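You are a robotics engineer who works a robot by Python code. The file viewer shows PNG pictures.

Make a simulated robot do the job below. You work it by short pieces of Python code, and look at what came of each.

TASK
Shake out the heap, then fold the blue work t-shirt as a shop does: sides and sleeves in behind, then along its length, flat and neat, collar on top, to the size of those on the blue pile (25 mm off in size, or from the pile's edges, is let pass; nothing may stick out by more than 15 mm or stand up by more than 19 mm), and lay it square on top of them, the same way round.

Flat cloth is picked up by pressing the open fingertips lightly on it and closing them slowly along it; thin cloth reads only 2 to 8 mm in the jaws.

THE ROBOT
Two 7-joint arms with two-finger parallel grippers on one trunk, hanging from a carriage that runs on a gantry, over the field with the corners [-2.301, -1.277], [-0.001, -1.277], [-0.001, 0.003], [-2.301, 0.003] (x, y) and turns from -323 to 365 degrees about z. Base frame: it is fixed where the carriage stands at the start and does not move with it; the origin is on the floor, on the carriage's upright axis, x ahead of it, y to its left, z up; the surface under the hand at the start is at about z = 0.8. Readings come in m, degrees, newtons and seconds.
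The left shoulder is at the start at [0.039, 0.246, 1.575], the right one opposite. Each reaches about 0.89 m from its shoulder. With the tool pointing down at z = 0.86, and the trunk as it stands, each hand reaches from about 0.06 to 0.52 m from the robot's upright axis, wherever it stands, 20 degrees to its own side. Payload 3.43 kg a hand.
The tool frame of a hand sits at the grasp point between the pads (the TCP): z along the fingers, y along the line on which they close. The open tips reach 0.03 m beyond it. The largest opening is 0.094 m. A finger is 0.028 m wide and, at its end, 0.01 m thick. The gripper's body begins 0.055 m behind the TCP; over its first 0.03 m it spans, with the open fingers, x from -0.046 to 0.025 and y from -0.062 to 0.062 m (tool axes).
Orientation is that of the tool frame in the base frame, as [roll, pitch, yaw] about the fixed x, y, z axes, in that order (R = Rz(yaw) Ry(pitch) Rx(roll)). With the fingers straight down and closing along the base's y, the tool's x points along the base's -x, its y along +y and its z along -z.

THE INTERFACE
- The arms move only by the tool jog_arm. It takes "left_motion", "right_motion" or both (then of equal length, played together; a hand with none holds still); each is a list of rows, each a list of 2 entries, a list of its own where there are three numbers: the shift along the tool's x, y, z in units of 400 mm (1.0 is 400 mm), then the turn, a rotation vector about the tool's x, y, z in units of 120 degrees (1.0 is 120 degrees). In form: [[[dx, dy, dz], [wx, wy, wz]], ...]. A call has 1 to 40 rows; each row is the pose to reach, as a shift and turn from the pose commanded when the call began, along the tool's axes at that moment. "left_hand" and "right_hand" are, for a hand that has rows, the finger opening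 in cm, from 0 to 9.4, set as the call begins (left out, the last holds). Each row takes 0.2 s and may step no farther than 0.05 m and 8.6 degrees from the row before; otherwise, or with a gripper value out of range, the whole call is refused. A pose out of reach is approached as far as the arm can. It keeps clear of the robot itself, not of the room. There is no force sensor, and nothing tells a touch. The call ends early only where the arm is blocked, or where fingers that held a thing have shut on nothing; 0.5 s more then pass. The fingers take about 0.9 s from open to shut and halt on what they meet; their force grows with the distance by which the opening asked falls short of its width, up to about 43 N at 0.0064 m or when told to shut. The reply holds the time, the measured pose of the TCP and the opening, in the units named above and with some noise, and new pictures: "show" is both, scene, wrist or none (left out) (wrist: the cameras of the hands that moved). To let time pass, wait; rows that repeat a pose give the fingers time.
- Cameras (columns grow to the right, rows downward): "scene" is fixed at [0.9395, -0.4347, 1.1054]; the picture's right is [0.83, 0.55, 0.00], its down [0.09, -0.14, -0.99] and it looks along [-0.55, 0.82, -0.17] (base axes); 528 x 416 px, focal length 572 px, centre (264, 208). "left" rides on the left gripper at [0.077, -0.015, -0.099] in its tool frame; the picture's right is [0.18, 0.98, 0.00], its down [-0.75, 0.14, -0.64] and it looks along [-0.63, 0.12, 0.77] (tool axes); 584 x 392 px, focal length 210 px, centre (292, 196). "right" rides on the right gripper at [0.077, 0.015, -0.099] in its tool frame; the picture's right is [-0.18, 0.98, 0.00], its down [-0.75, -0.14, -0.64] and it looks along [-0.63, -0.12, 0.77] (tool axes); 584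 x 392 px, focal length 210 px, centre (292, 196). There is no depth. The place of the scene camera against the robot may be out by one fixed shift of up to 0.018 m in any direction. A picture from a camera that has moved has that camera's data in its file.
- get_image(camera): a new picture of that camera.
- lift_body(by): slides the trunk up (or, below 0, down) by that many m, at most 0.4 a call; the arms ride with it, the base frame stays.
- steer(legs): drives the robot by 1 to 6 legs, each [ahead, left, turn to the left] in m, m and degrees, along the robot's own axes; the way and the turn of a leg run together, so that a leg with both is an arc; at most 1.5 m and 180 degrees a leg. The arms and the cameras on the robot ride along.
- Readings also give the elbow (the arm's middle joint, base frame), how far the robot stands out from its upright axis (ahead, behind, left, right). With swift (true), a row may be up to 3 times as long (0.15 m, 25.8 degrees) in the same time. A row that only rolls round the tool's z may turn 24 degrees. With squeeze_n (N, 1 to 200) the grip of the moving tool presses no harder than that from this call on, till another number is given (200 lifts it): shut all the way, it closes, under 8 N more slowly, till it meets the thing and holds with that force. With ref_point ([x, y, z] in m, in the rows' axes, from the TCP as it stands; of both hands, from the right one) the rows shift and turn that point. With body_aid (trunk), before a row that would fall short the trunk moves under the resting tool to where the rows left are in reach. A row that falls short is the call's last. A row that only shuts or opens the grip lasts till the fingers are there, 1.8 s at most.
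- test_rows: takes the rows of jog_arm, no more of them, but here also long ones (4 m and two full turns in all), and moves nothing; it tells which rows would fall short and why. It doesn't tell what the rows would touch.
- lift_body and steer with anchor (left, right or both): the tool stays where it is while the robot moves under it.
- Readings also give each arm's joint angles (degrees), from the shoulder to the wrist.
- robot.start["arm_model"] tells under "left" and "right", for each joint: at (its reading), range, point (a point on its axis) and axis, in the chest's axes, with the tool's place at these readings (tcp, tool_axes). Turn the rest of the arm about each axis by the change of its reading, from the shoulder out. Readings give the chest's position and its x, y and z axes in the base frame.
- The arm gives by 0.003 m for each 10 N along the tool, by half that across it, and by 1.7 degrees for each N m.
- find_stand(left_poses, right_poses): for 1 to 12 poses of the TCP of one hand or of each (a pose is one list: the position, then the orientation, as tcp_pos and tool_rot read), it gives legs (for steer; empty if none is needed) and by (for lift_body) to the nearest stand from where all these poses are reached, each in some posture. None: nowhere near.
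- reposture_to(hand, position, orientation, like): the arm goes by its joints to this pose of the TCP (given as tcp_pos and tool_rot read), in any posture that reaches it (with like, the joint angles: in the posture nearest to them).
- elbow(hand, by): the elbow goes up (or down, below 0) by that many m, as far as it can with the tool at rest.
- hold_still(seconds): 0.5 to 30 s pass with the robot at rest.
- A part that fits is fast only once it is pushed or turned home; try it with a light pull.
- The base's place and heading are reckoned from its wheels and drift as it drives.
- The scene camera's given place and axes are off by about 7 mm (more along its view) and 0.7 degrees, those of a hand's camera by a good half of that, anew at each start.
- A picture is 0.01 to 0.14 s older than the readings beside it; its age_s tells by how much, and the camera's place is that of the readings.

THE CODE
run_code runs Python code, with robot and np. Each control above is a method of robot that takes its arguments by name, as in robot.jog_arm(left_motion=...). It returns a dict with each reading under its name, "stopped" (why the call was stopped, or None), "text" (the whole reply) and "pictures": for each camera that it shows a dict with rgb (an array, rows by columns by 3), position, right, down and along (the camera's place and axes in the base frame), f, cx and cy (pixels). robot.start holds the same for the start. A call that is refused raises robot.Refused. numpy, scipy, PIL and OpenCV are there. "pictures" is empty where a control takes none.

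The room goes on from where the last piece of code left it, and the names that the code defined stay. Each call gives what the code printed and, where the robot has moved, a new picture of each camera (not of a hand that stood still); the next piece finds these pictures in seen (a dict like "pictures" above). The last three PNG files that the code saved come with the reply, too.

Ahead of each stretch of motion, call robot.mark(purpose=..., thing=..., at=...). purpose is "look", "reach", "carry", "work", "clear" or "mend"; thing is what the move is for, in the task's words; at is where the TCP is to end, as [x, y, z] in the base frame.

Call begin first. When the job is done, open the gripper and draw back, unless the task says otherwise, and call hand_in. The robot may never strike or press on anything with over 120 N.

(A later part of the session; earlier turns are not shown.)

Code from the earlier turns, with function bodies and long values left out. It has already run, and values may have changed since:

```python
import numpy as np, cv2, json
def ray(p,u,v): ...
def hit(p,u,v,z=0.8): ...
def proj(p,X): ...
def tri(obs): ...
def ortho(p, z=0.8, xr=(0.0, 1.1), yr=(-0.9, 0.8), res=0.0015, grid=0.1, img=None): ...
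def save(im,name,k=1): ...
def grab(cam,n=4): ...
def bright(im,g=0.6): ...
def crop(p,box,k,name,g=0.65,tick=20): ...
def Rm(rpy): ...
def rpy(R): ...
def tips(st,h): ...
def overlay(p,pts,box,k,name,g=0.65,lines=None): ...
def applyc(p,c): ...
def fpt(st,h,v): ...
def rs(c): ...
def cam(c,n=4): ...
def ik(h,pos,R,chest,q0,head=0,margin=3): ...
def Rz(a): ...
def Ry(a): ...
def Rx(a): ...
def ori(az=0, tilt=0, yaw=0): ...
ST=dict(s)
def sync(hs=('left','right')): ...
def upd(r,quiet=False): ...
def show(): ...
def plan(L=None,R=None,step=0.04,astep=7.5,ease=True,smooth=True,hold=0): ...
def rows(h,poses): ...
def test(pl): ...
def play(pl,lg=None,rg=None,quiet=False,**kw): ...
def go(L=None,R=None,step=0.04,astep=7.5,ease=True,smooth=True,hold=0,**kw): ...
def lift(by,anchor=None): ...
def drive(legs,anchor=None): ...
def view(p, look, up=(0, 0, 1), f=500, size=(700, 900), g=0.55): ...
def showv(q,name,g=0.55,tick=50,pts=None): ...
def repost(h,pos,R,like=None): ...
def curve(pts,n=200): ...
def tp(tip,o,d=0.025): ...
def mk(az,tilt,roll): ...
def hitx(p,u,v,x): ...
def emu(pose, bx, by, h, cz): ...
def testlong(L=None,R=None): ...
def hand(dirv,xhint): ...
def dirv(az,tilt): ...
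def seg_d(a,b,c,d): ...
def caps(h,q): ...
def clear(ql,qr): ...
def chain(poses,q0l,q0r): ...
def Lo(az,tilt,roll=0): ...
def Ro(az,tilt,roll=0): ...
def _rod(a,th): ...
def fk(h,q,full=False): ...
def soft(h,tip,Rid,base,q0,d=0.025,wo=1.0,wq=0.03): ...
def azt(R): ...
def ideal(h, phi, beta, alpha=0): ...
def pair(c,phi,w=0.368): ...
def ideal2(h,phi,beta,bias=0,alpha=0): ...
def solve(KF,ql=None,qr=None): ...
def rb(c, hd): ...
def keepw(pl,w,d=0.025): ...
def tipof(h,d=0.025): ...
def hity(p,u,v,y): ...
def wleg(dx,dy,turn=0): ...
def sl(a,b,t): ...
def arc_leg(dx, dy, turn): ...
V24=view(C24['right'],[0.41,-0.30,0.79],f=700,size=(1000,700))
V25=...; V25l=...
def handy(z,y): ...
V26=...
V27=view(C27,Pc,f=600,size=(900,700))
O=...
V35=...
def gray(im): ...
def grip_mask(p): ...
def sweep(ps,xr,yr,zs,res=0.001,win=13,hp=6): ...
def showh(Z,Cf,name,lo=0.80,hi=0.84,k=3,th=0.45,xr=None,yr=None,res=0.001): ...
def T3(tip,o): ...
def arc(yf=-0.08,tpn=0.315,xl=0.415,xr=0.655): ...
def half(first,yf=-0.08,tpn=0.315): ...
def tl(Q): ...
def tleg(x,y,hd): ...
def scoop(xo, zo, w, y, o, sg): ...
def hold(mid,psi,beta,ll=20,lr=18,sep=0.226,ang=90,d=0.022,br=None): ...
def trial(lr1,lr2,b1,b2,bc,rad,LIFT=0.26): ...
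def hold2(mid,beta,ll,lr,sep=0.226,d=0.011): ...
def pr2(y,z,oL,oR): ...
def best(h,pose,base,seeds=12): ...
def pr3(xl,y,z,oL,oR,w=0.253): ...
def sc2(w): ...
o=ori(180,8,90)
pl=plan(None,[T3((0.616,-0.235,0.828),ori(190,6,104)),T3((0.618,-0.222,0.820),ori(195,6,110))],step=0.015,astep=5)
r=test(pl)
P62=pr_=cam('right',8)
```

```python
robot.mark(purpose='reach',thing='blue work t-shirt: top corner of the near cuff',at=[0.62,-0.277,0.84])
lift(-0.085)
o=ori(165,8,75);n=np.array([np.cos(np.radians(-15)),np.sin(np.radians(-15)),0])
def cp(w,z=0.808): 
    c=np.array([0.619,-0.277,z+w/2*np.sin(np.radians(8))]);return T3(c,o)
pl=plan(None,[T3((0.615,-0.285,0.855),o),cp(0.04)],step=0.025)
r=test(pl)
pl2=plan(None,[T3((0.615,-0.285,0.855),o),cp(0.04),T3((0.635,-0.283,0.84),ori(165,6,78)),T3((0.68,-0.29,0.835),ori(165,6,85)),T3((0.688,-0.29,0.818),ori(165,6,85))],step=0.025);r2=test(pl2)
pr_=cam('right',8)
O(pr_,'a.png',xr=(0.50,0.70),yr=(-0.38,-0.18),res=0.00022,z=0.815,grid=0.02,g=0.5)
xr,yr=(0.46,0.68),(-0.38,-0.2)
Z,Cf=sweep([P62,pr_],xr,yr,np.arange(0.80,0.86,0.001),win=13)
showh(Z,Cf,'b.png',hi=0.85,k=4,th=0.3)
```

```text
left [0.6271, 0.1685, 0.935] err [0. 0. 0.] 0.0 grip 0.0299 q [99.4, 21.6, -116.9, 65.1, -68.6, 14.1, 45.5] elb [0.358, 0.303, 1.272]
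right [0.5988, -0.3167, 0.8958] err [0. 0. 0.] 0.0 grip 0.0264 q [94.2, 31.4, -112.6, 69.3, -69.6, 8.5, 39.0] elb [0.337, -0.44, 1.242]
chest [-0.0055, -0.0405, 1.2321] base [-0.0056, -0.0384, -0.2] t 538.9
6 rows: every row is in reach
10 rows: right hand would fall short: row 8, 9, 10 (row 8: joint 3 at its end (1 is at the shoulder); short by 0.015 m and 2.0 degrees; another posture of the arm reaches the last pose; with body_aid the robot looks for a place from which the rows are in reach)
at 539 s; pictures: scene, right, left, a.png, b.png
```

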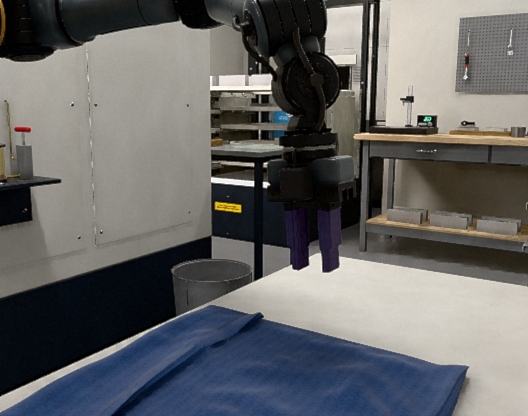

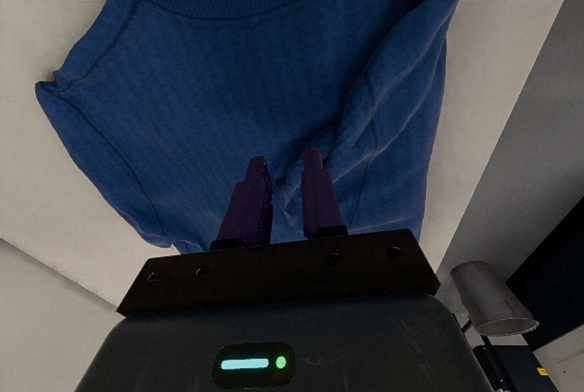

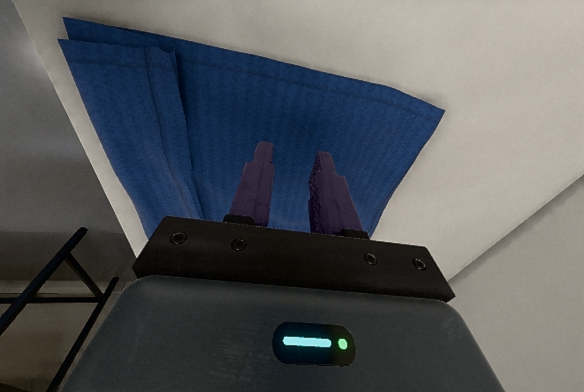

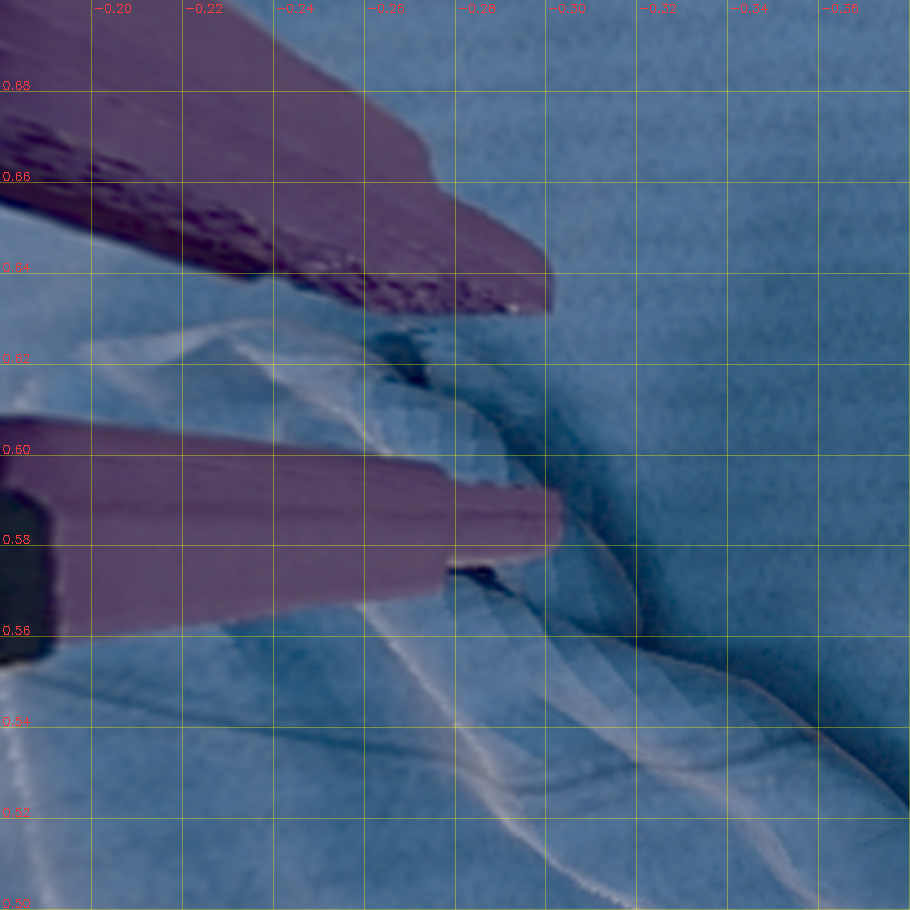

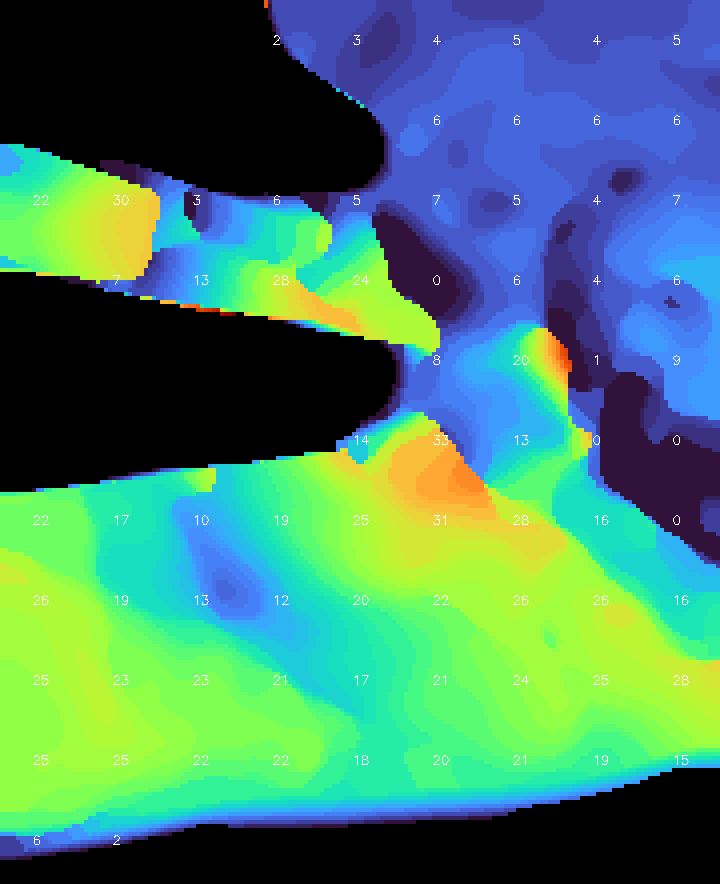

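```python
pull=[T3((0.635,-0.283,0.84),ori(165,0,78)),T3((0.672,-0.29,0.838),ori(0,10,85)),T3((0.686,-0.29,0.82),ori(0,12,85))]
pl2=plan(None,[T3((0.615,-0.285,0.855),o),cp(0.04)]+pull,step=0.025);r2=test(pl2)
if 'every row' in r2['text']:
    go(None,[T3((0.617,-0.283,0.85),o),cp(0.04)],step=0.02,rg=4.0,quiet=True)
    go(None,[cp(0.02)],hold=1,rg=2.0,quiet=True)
    go(None,[cp(0.004)],hold=3,rg=0,quiet=True);print(ST['right_grip_width'])
    if ST['right_grip_width']>0.0012:
        robot.mark(purpose='work',thing='blue work t-shirt: draw the near sleeve flat',at=[0.68,-0.29,0.85])
        go(None,pull,step=0.015,astep=5)
    pr_=cam('right',8)
    O(pr_,'a.png',xr=(0.42,0.76),yr=(-0.42,-0.10),res=0.00036,z=0.812,grid=0.02,g=0.5)
    save(bright(pr_['rgb'],0.5)[:270],'b.png',2)
```

```text
10 rows: every row is in reach
0.0037
left [0.6267, 0.1685, 0.9342] err [-0.4  0.  -0.8] 0.1 grip 0.0299 q [99.6, 21.5, -116.9, 65.0, -68.7, 14.2, 45.4] elb [0.358, 0.303, 1.27]
right [0.6791, -0.2903, 0.8488] err [-0.7 -0.3 -0.5] 0.3 grip 0.0037 q [88.5, 18.0, -119.2, 47.8, -56.2, 11.2, 41.6] elb [0.363, -0.367, 1.206]
chest [-0.006, -0.0405, 1.2302] base [-0.0056, -0.0384, -0.2] t 544.7
at 545 s; pictures: scene, right, a.png, b.png
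```

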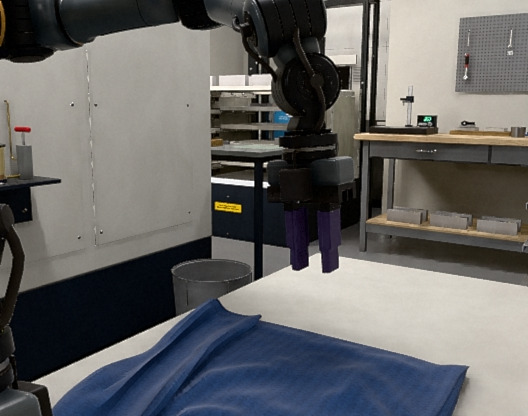

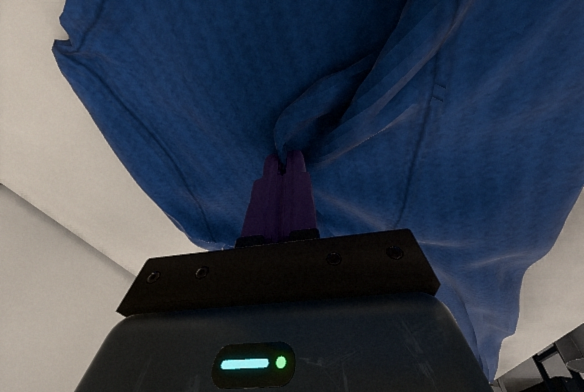

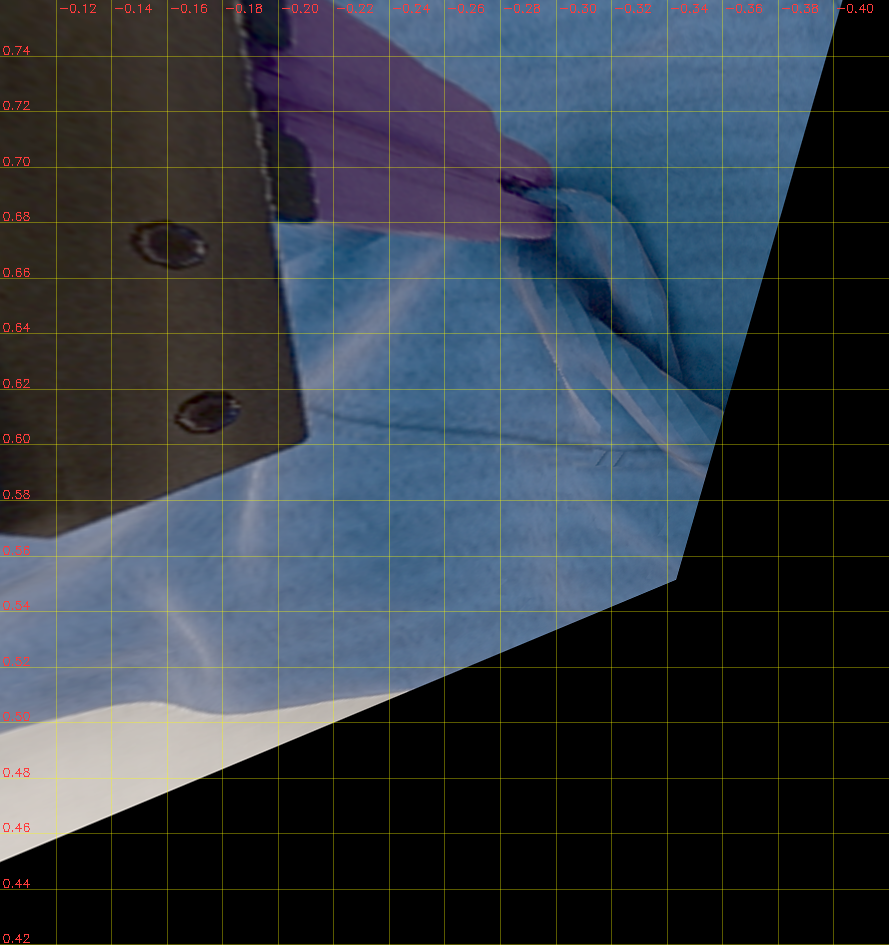

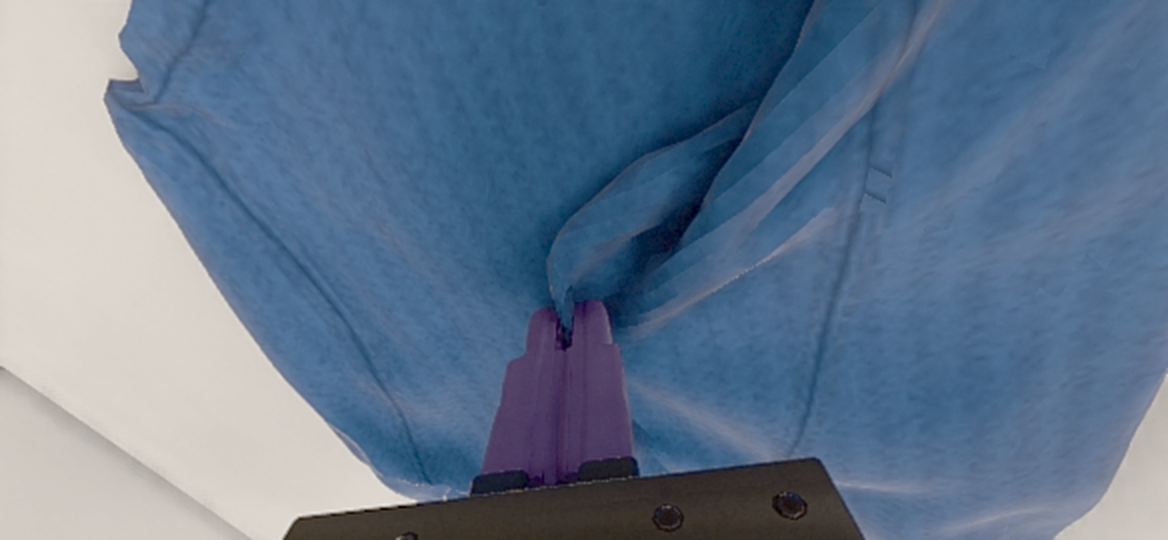

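```python
pl_=cam('left');ps=cam('scene')
O(pl_,'a.png',xr=(0.38,0.88),yr=(-0.2,0.28),res=0.0005)
crop(ps,(0,260,528,416),2.6,'b.png',g=0.5)
```

```text
at 545 s; pictures: a.png, b.png
```

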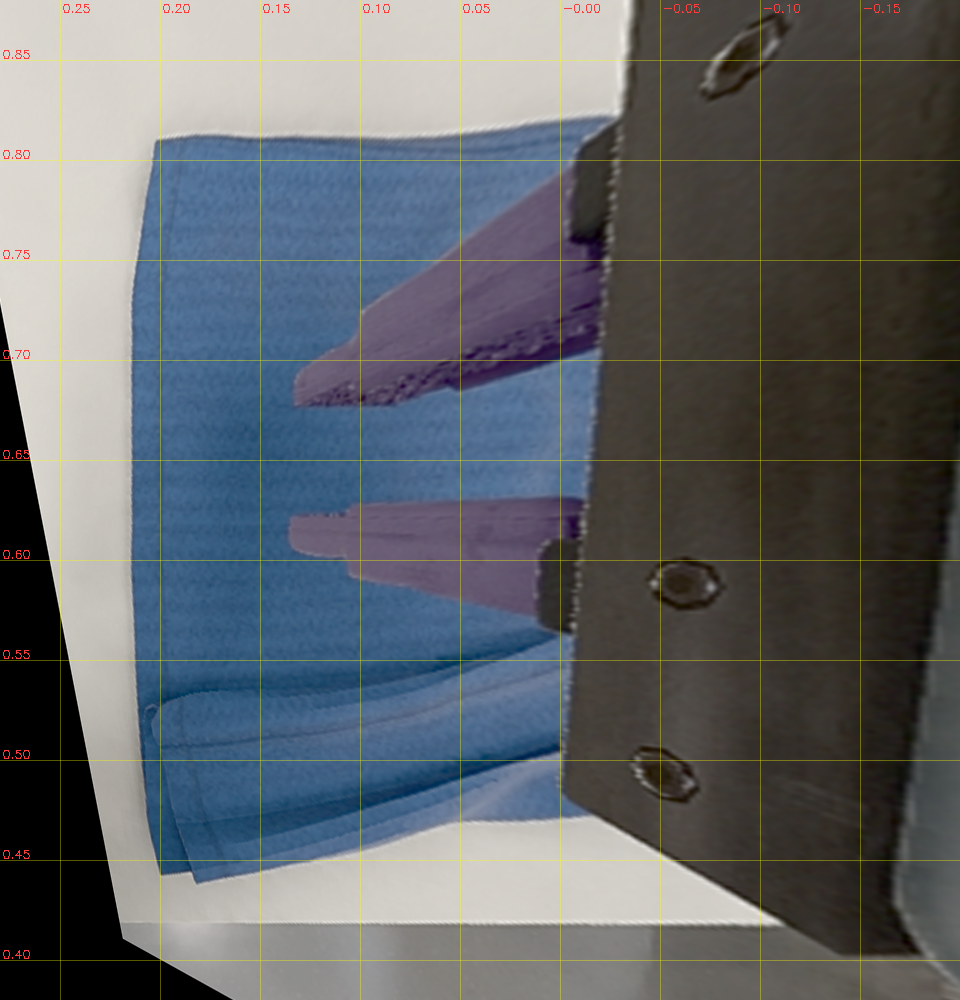

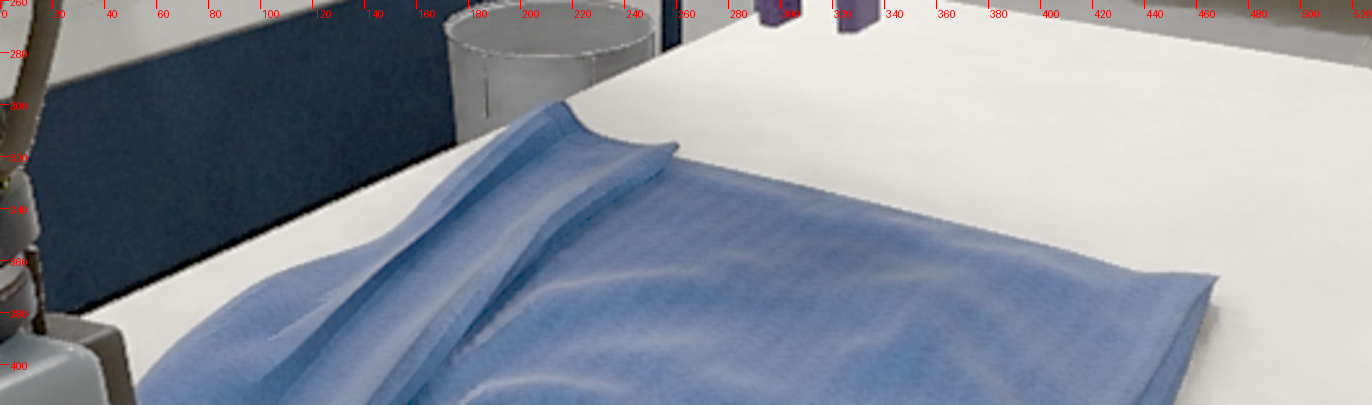

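```python
robot.mark(purpose='mend',thing='blue work t-shirt: hem corner of the near flap',at=[0.53,0.188,0.84])
oL=ori(180,10,-90)
def hp(w): return scoop(0.526+w/2,0.8075,w,0.187,oL,-1)
pl=plan([T3((0.535,0.186,0.865),oL),hp(0.04)],None,step=0.03);r=test(pl)
if 'every row' in r['text']:
    play(pl,lg=4.0,quiet=True)
    go([hp(0.02)],None,hold=1,lg=2.0,quiet=True)
    go([hp(0.004)],None,hold=3,lg=0)
    pl_=cam('left');save(bright(pl_['rgb'],0.5)[:270],'a.png',2)
L=[T3((0.50,0.19,0.845),ori(180,8,-90)),T3((0.445,0.195,0.885),ori(0,0,-90)),T3((0.385,0.197,0.865),ori(0,6,-90))]
R=[T3((0.60,-0.28,0.90),ori(0,8,87)),T3((0.48,-0.272,0.965),ori(0,4,90)),T3((0.335,-0.27,0.905),ori(0,3,90))]
plo=plan(L,R,step=0.025,astep=5);r=test(plo)
print(max(np.linalg.norm(a[0]+a[1][:,2]*.03-b[0]-b[1][:,2]*.03) for a,b in zip(plo['left'],plo['right'])))
```

```text
7 rows: every row is in reach
left [0.5312, 0.1874, 0.8369] err [-0.   0.4 -0.5] 0.4 grip 0.002 q [92.1, 24.8, -121.2, 71.5, -68.4, 18.9, 47.4] elb [0.354, 0.323, 1.2261]
right [0.6788, -0.2901, 0.8488] err [-1.  -0.1 -0.5] 0.3 grip 0.0037 q [88.5, 18.1, -119.2, 47.9, -56.1, 11.2, 41.7] elb [0.363, -0.367, 1.207]
chest [-0.006, -0.0404, 1.2306] base [-0.0056, -0.0384, -0.2] t 548.6
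18 rows: every row is in reach
0.5005602820575237
at 549 s; pictures: scene, left, a.png
```

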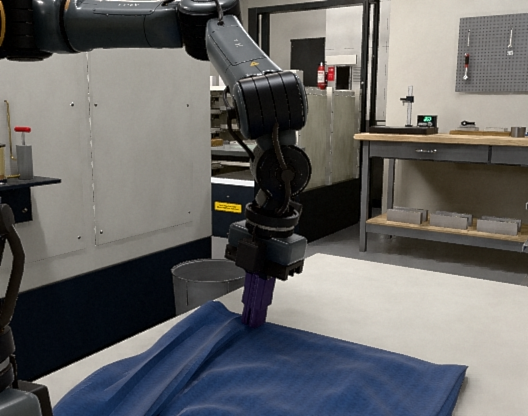

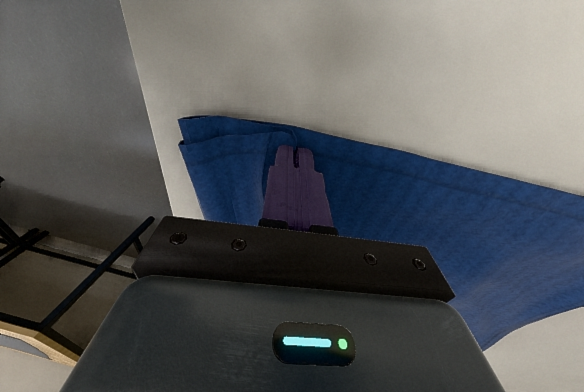

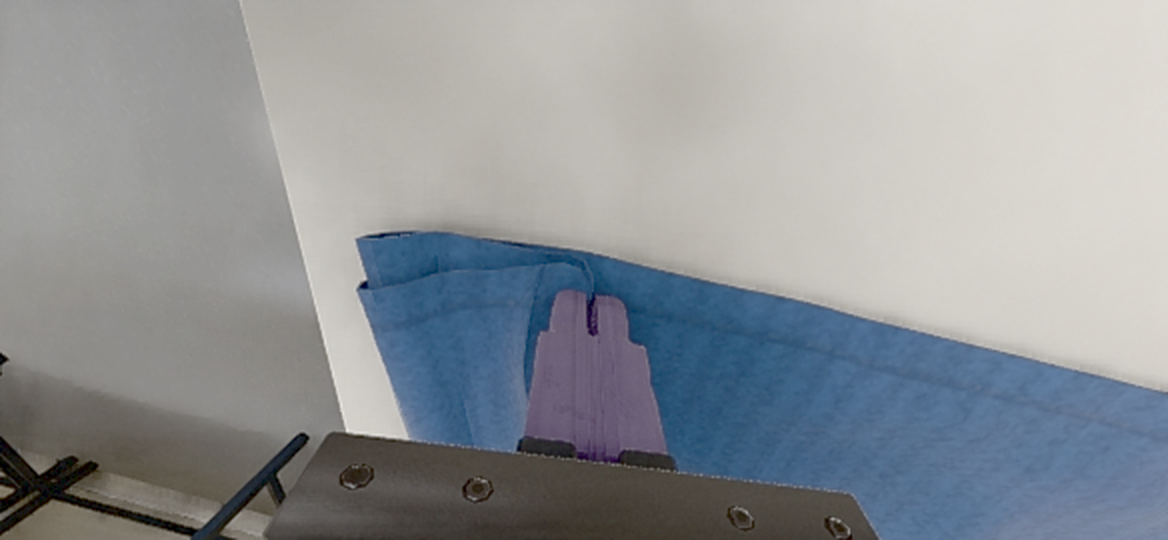

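```python
robot.mark(purpose='mend',thing='blue work t-shirt: open the near flap again',at=[0.385,0.197,0.895])
L=[T3((0.50,0.19,0.845),ori(180,8,-90)),T3((0.445,0.195,0.89),ori(0,0,-90)),T3((0.378,0.197,0.868),ori(0,6,-90))]
plo=plan(L,R,step=0.025,astep=5);play(plo)
ps=cam('scene');pl_=cam('left');pr_=cam('right',8)
O(pr_,'a.png',xr=(0.25,0.9),yr=(-0.5,0.2),res=0.0007);save(bright(pr_['rgb'],0.5)[:270],'b.png',2);crop(ps,(0,220,528,416),2.4,'c.png',g=0.5)
```

```text
left [0.3738, 0.1975, 0.8975] err [-1.1  0.5 -0.3] 0.4 grip 0.0018 q [100.1, 52.0, -116.6, 127.8, -69.4, -11.9, 73.2] elb [0.265, 0.455, 1.257]
right [0.3326, -0.2696, 0.9348] err [-0.8  0.4 -0.2] 0.1 grip 0.0037 q [110.3, 50.4, -120.8, 136.6, -70.1, -4.8, 82.1] elb [0.26, -0.531, 1.298]
chest [-0.006, -0.0404, 1.2306] base [-0.0056, -0.0384, -0.2] t 552.6
at 555 s; pictures: scene, right, left, a.png, b.png, c.png
```

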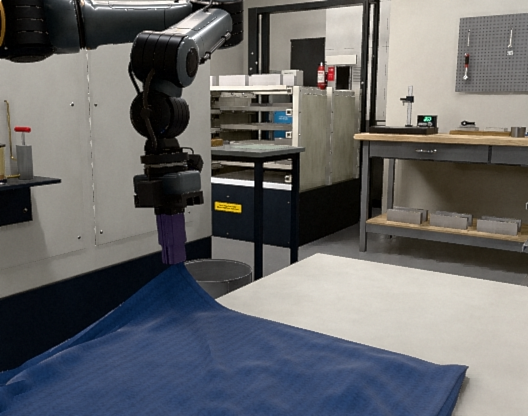

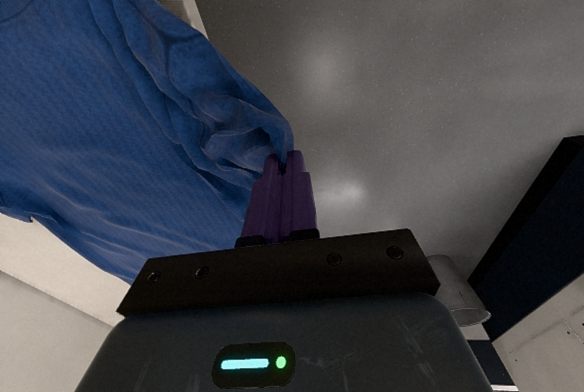

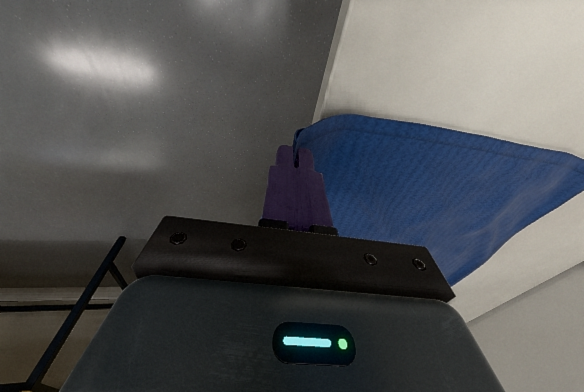

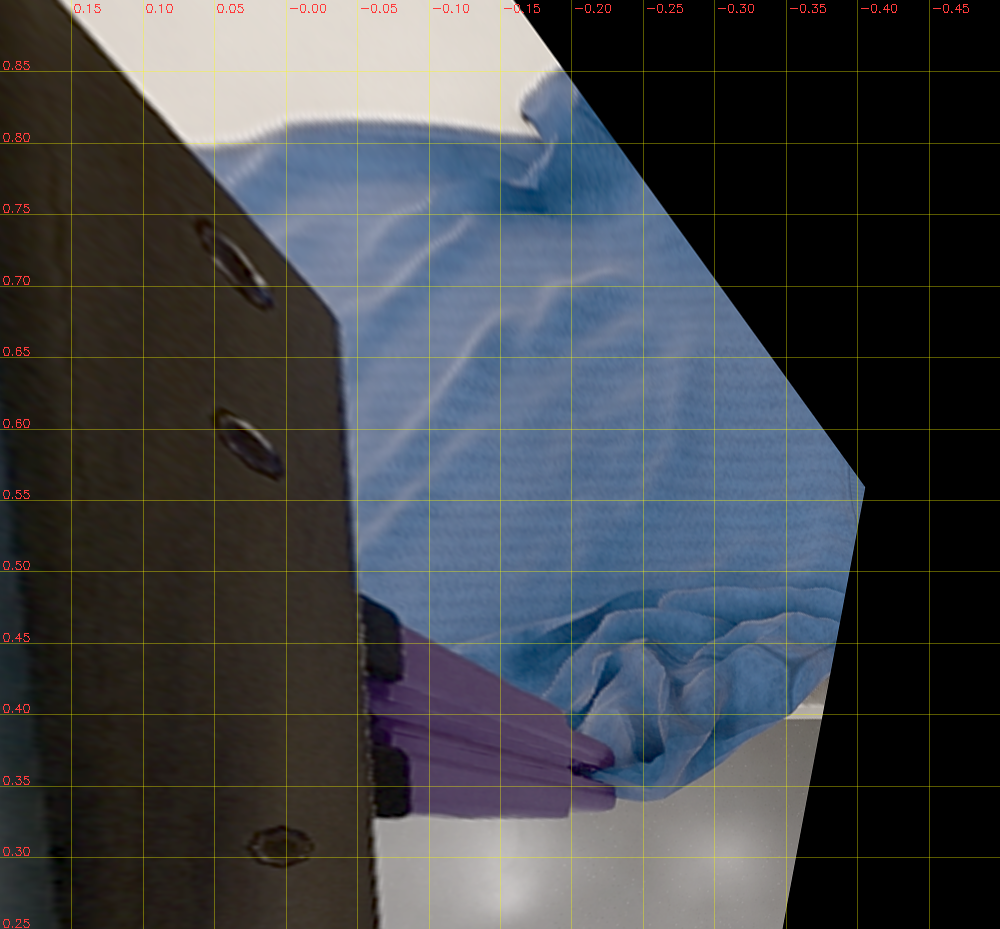

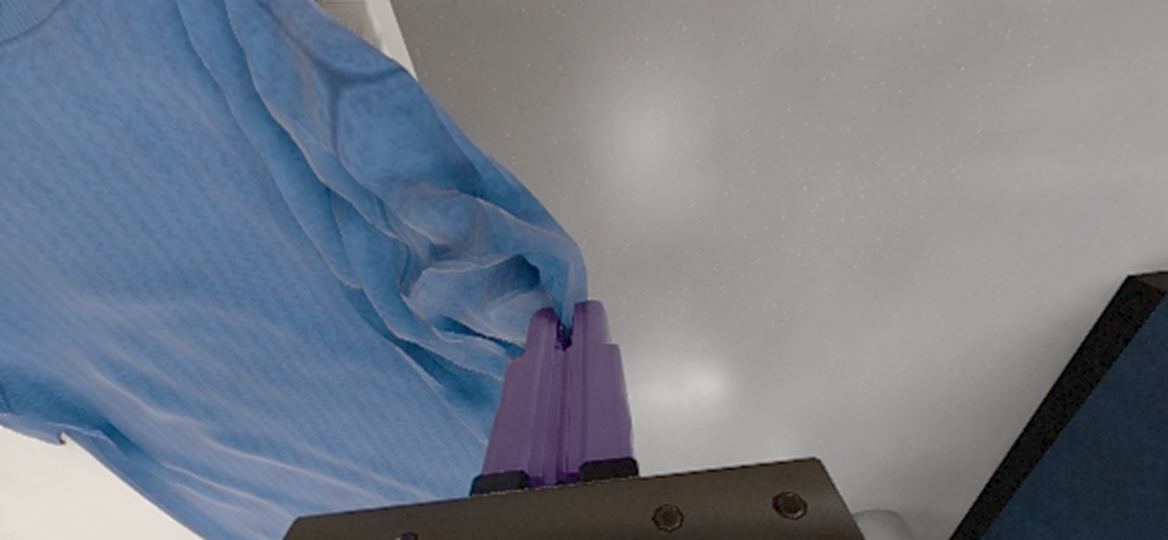

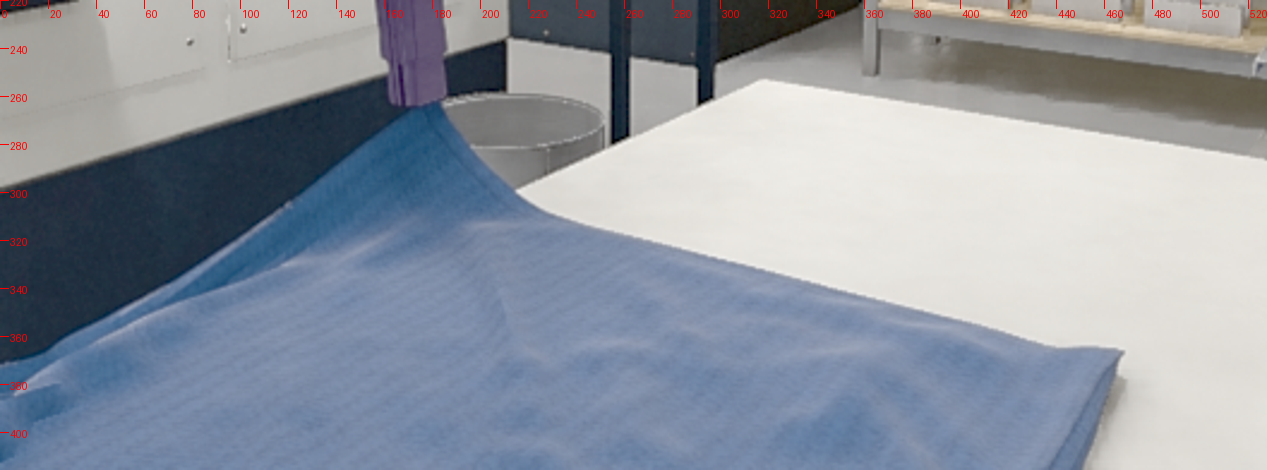

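```python
pl=plan([T3((0.356,0.199,0.862),ori(0,6,-90))],[T3((0.275,-0.28,0.89),ori(180,4,90))],step=0.02,astep=5);r=test(pl)
if 'every row' in r['text']: play(pl)
ps=cam('scene');pl_=cam('left');pr_=cam('right',8)
O(pr_,'a.png',xr=(0.25,0.9),yr=(-0.5,0.2),res=0.0007);save(bright(pr_['rgb'],0.5)[:270],'b.png',2);crop(ps,(0,220,528,416),2.4,'c.png',g=0.5)
```

```text
4 rows: every row is in reach
left [0.3527, 0.1996, 0.8914] err [-0.2  0.6 -0.4] 0.3 grip 0.0018 q [100.2, 53.2, -118.6, 131.3, -68.6, -14.1, 75.0] elb [0.26, 0.46, 1.256]
right [0.2764, -0.2792, 0.9195] err [-0.7  0.8 -0.4] 0.2 grip 0.0037 q [109.0, 52.7, -123.4, 141.5, -70.3, -2.5, 84.0] elb [0.252, -0.541, 1.288]
chest [-0.0059, -0.0404, 1.2304] base [-0.0056, -0.0384, -0.2] t 556.6
at 557 s; pictures: scene, right, left, a.png, b.png, c.png
```

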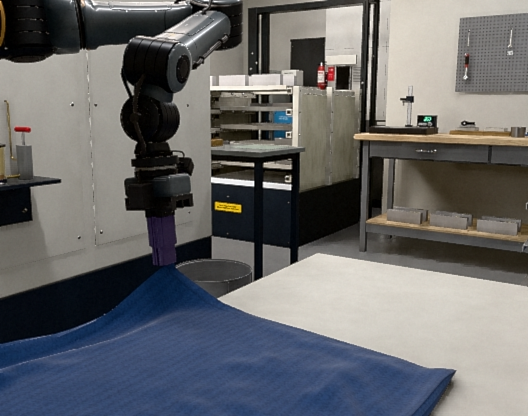

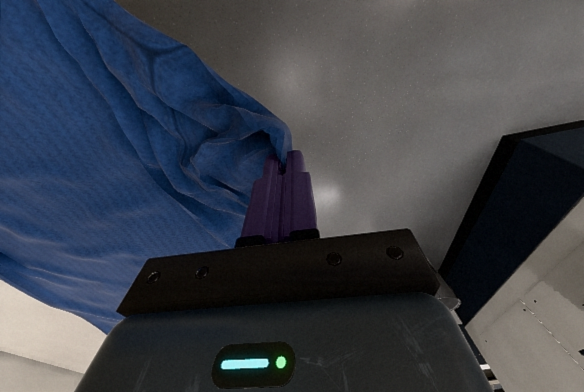

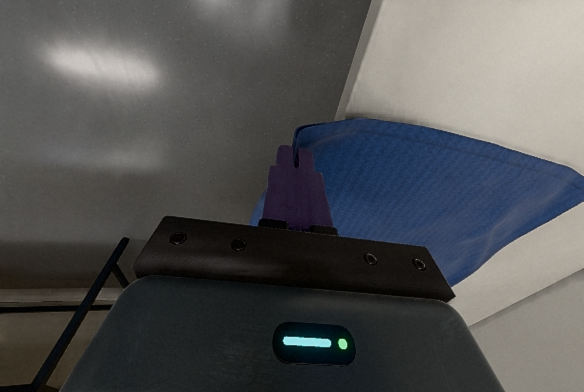

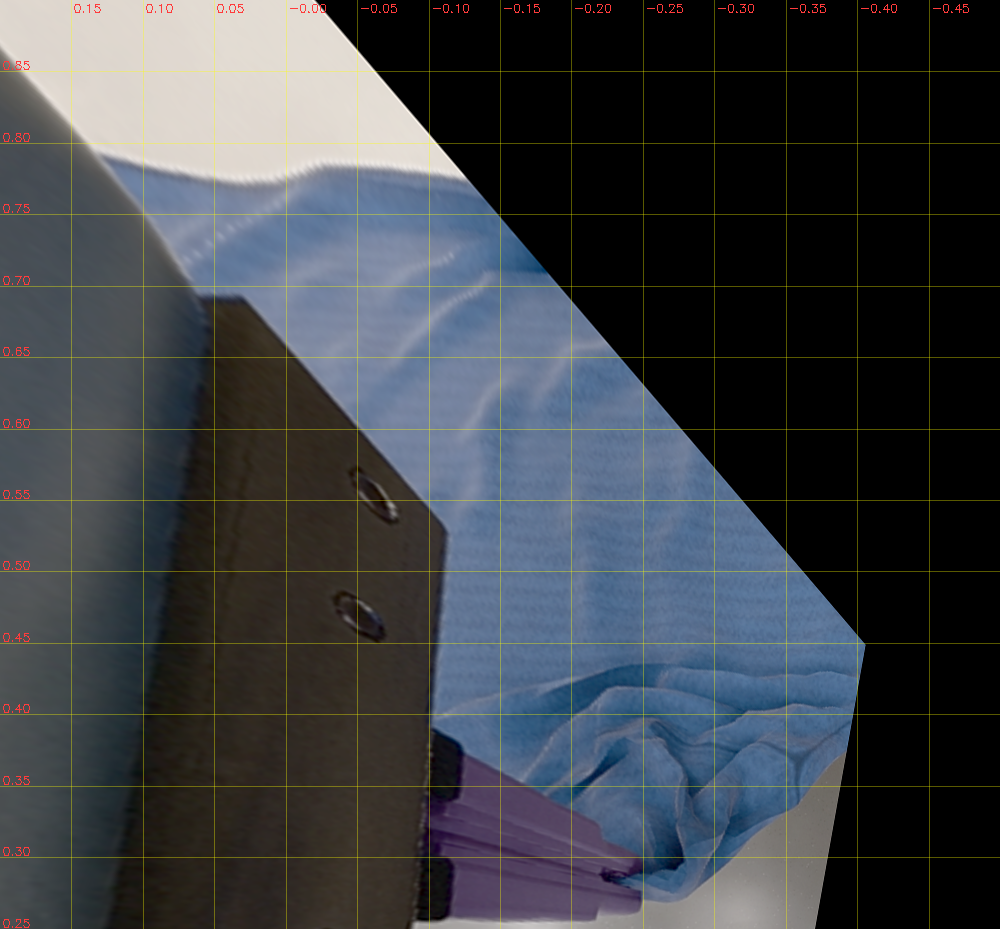

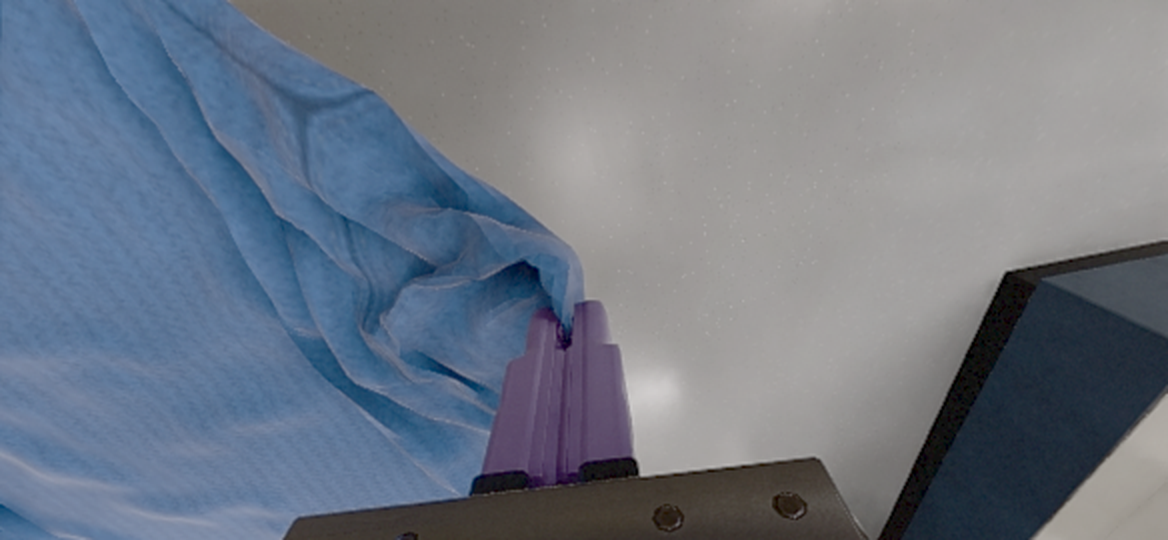

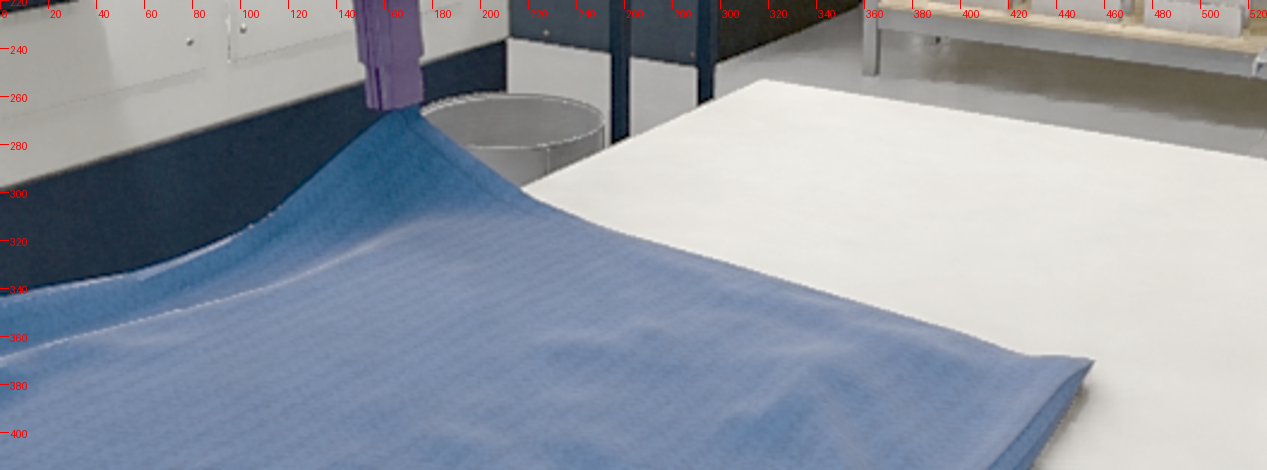

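```python
def rs(q,k): 
    im=bright(q['rgb'],0.55);return cv2.resize(im,None,fx=k,fy=k,interpolation=cv2.INTER_AREA)
def pad(im,h): return np.vstack([im,np.zeros((h-im.shape[0],im.shape[1],3),np.uint8)])
save(np.hstack([rs(V24,0.7),rs(V25,0.7)]),'a.png')
save(np.hstack([rs(V26,0.7),rs(V27,0.7)]),'b.png')
save(np.hstack([pad(rs(V35,0.7),490),rs(V25l,0.7)]),'c.png')
for k in ('V24','V25','V26','V27','V35','V25l'): print(k,globals()[k]['position'],globals()[k]['along'])
```

```text
V24 [ 0.216 -0.292  0.996] [ 0.685 -0.029 -0.728]
V25 [ 0.206 -0.378  0.71 ] [0.902 0.357 0.243]
V26 [ 0.345 -0.469  0.79 ] [ 0.265  0.944 -0.197]
V27 [ 0.363 -0.429  0.806] [ 0.207  0.909 -0.362]
V35 [ 0.085 -0.324  0.873] [ 0.919  0.341 -0.2  ]
V25l [0.426 0.213 0.97 ] [ 0.132 -0.455 -0.881]
at 557 s; pictures: a.png, b.png, c.png
```

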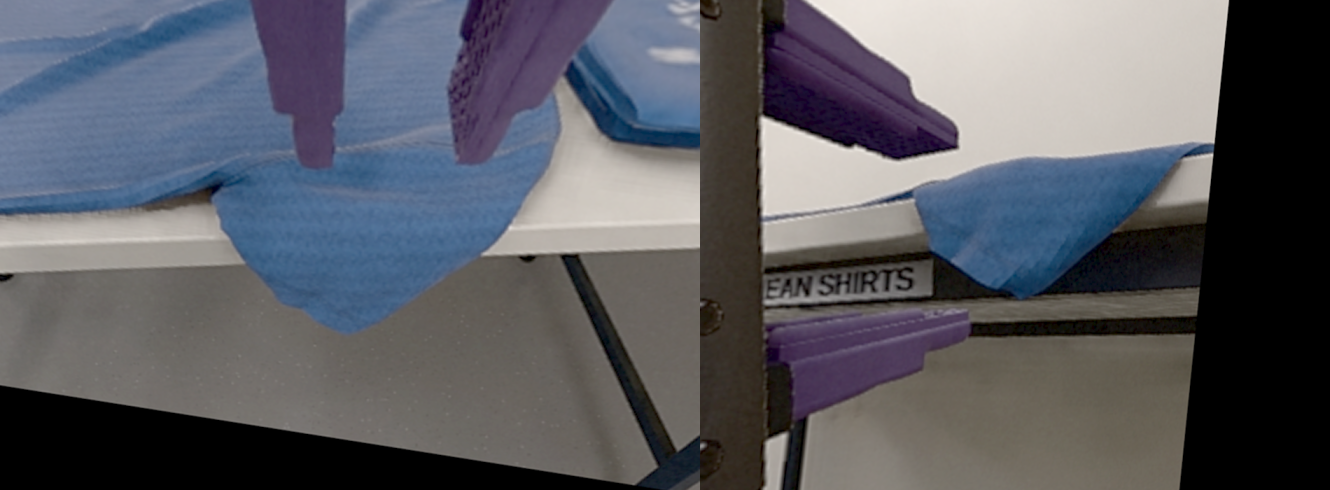

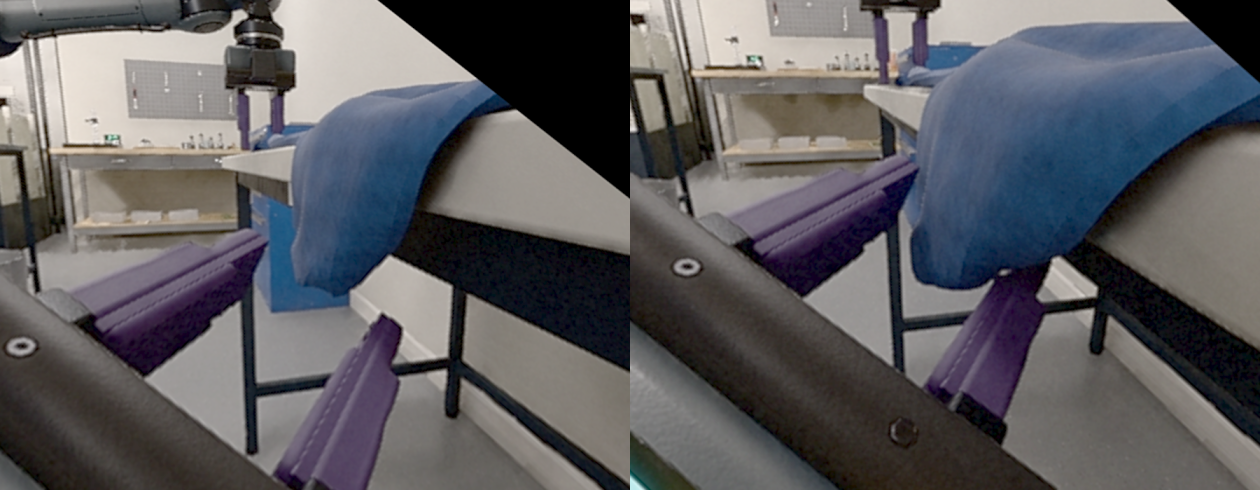

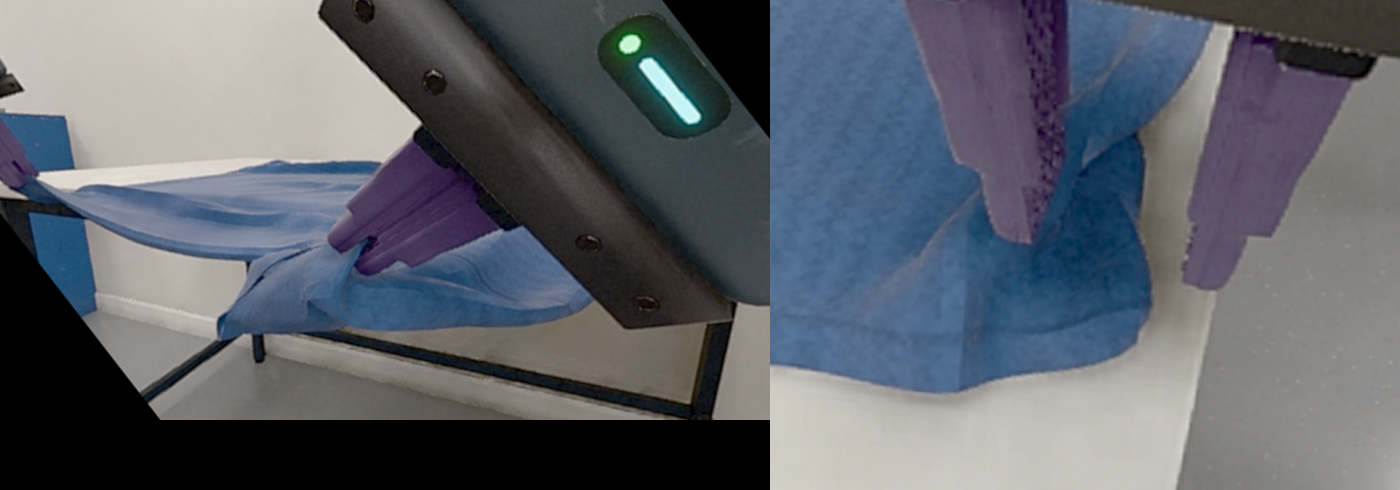

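```python
robot.mark(purpose='mend',thing='blue work t-shirt: let the near sleeve hang to grip it anew',at=[0.35,-0.30,0.70])
R1=[T3((0.29,-0.285,0.79),ori(60,25,78)),T3((0.355,-0.29,0.685),ori(60,55,62))]
R2=[T3((0.325,-0.335,0.69),ori(60,58,60)),T3((0.31,-0.39,0.65),ori(60,62,60))]
pl=plan(None,R1+R2,step=0.03,astep=6);r=test(pl)
if 'every row' in r['text']:
    go(None,R1,step=0.03,astep=6,quiet=True)
    go(None,[(None,None)],hold=2,rg=5.0,quiet=True)
    go(None,R2,step=0.03,astep=6)
    P70=pr_=cam('right',8)
    V=view(pr_,(0.40,-0.28,0.68),f=520,size=(900,900));showv(V,'a.png',g=0.5)
    ps=cam('scene')
```

```text
16 rows: every row is in reach
left [0.3528, 0.1995, 0.8914] err [-0.1  0.5 -0.4] 0.3 grip 0.0018 q [100.1, 53.2, -118.6, 131.2, -68.6, -14.3, 74.9] elb [0.26, 0.46, 1.256]
right [0.2953, -0.4125, 0.6644] err [-1.5  0.4  0.3] 0.3 grip 0.0502 q [34.9, 65.8, -118.1, 76.5, 38.6, 36.9, 56.3] elb [0.115, -0.585, 1.088]
chest [-0.0059, -0.0404, 1.2311] base [-0.0056, -0.0384, -0.2] t 563.2
at 564 s; pictures: scene, right, a.png
```

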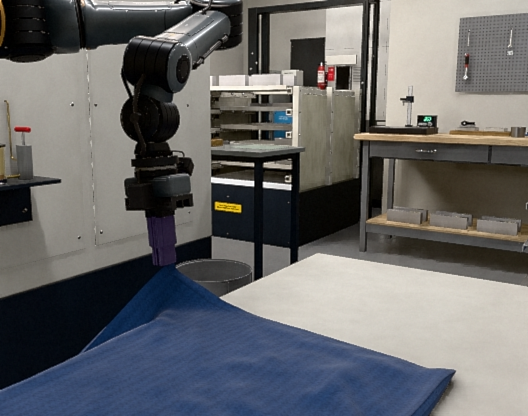

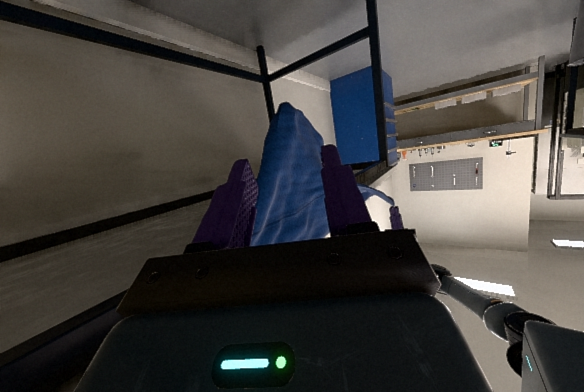

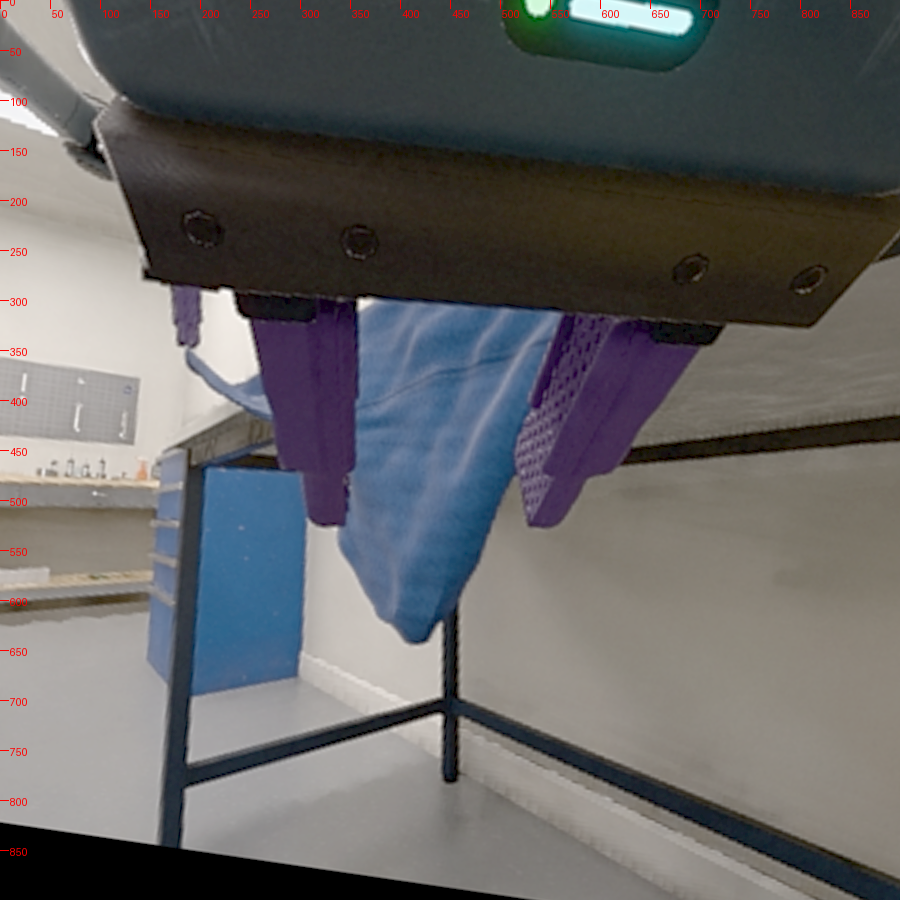

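```python
V70=V
for x in (0.39,0.40,0.41,0.42): print(hitx(V70,415,640,x),hitx(V70,480,540,x))
A=hitx(V70,415,640,0.405)
o=ori(62,58,62)
robot.mark(purpose='reach',thing='blue work t-shirt: tip of the near sleeve',at=[float(v) for v in A+[0,0,0.02]])
t1=A+[0,0,0.02]-o[:,2]*0.07
pl=plan(None,[T3(t1,o)],step=0.03);r=test(pl);print(t1)
if 'every row' in r['text']:
    play(pl,rg=6.0)
    P71=cam('right',8);V71=view(P71,A+[0,0,0.03],f=520,size=(900,900));showv(V71,'a.png',g=0.5)
```

```text
[ 0.39  -0.261  0.574] [ 0.39  -0.317  0.631]
[ 0.4   -0.246  0.57 ] [ 0.4   -0.305  0.63 ]
[ 0.41  -0.232  0.566] [ 0.41  -0.294  0.63 ]
[ 0.42  -0.217  0.562] [ 0.42  -0.283  0.629]
6 rows: every row is in reach
[ 0.377 -0.292  0.625]
left [0.3528, 0.1995, 0.8914] err [-0.1  0.5 -0.4] 0.3 grip 0.0018 q [100.3, 53.2, -118.5, 131.4, -68.7, -14.1, 75.0] elb [0.259, 0.46, 1.255]
right [0.3649, -0.3136, 0.6408] err [-0.3  0.5 -0.1] 0.3 grip 0.0601 q [43.5, 55.4, -119.3, 78.6, 26.5, 24.1, 54.1] elb [0.169, -0.551, 1.063]
chest [-0.0059, -0.0405, 1.2297] base [-0.0056, -0.0385, -0.2] t 565.3
at 566 s; pictures: scene, right, a.png
```

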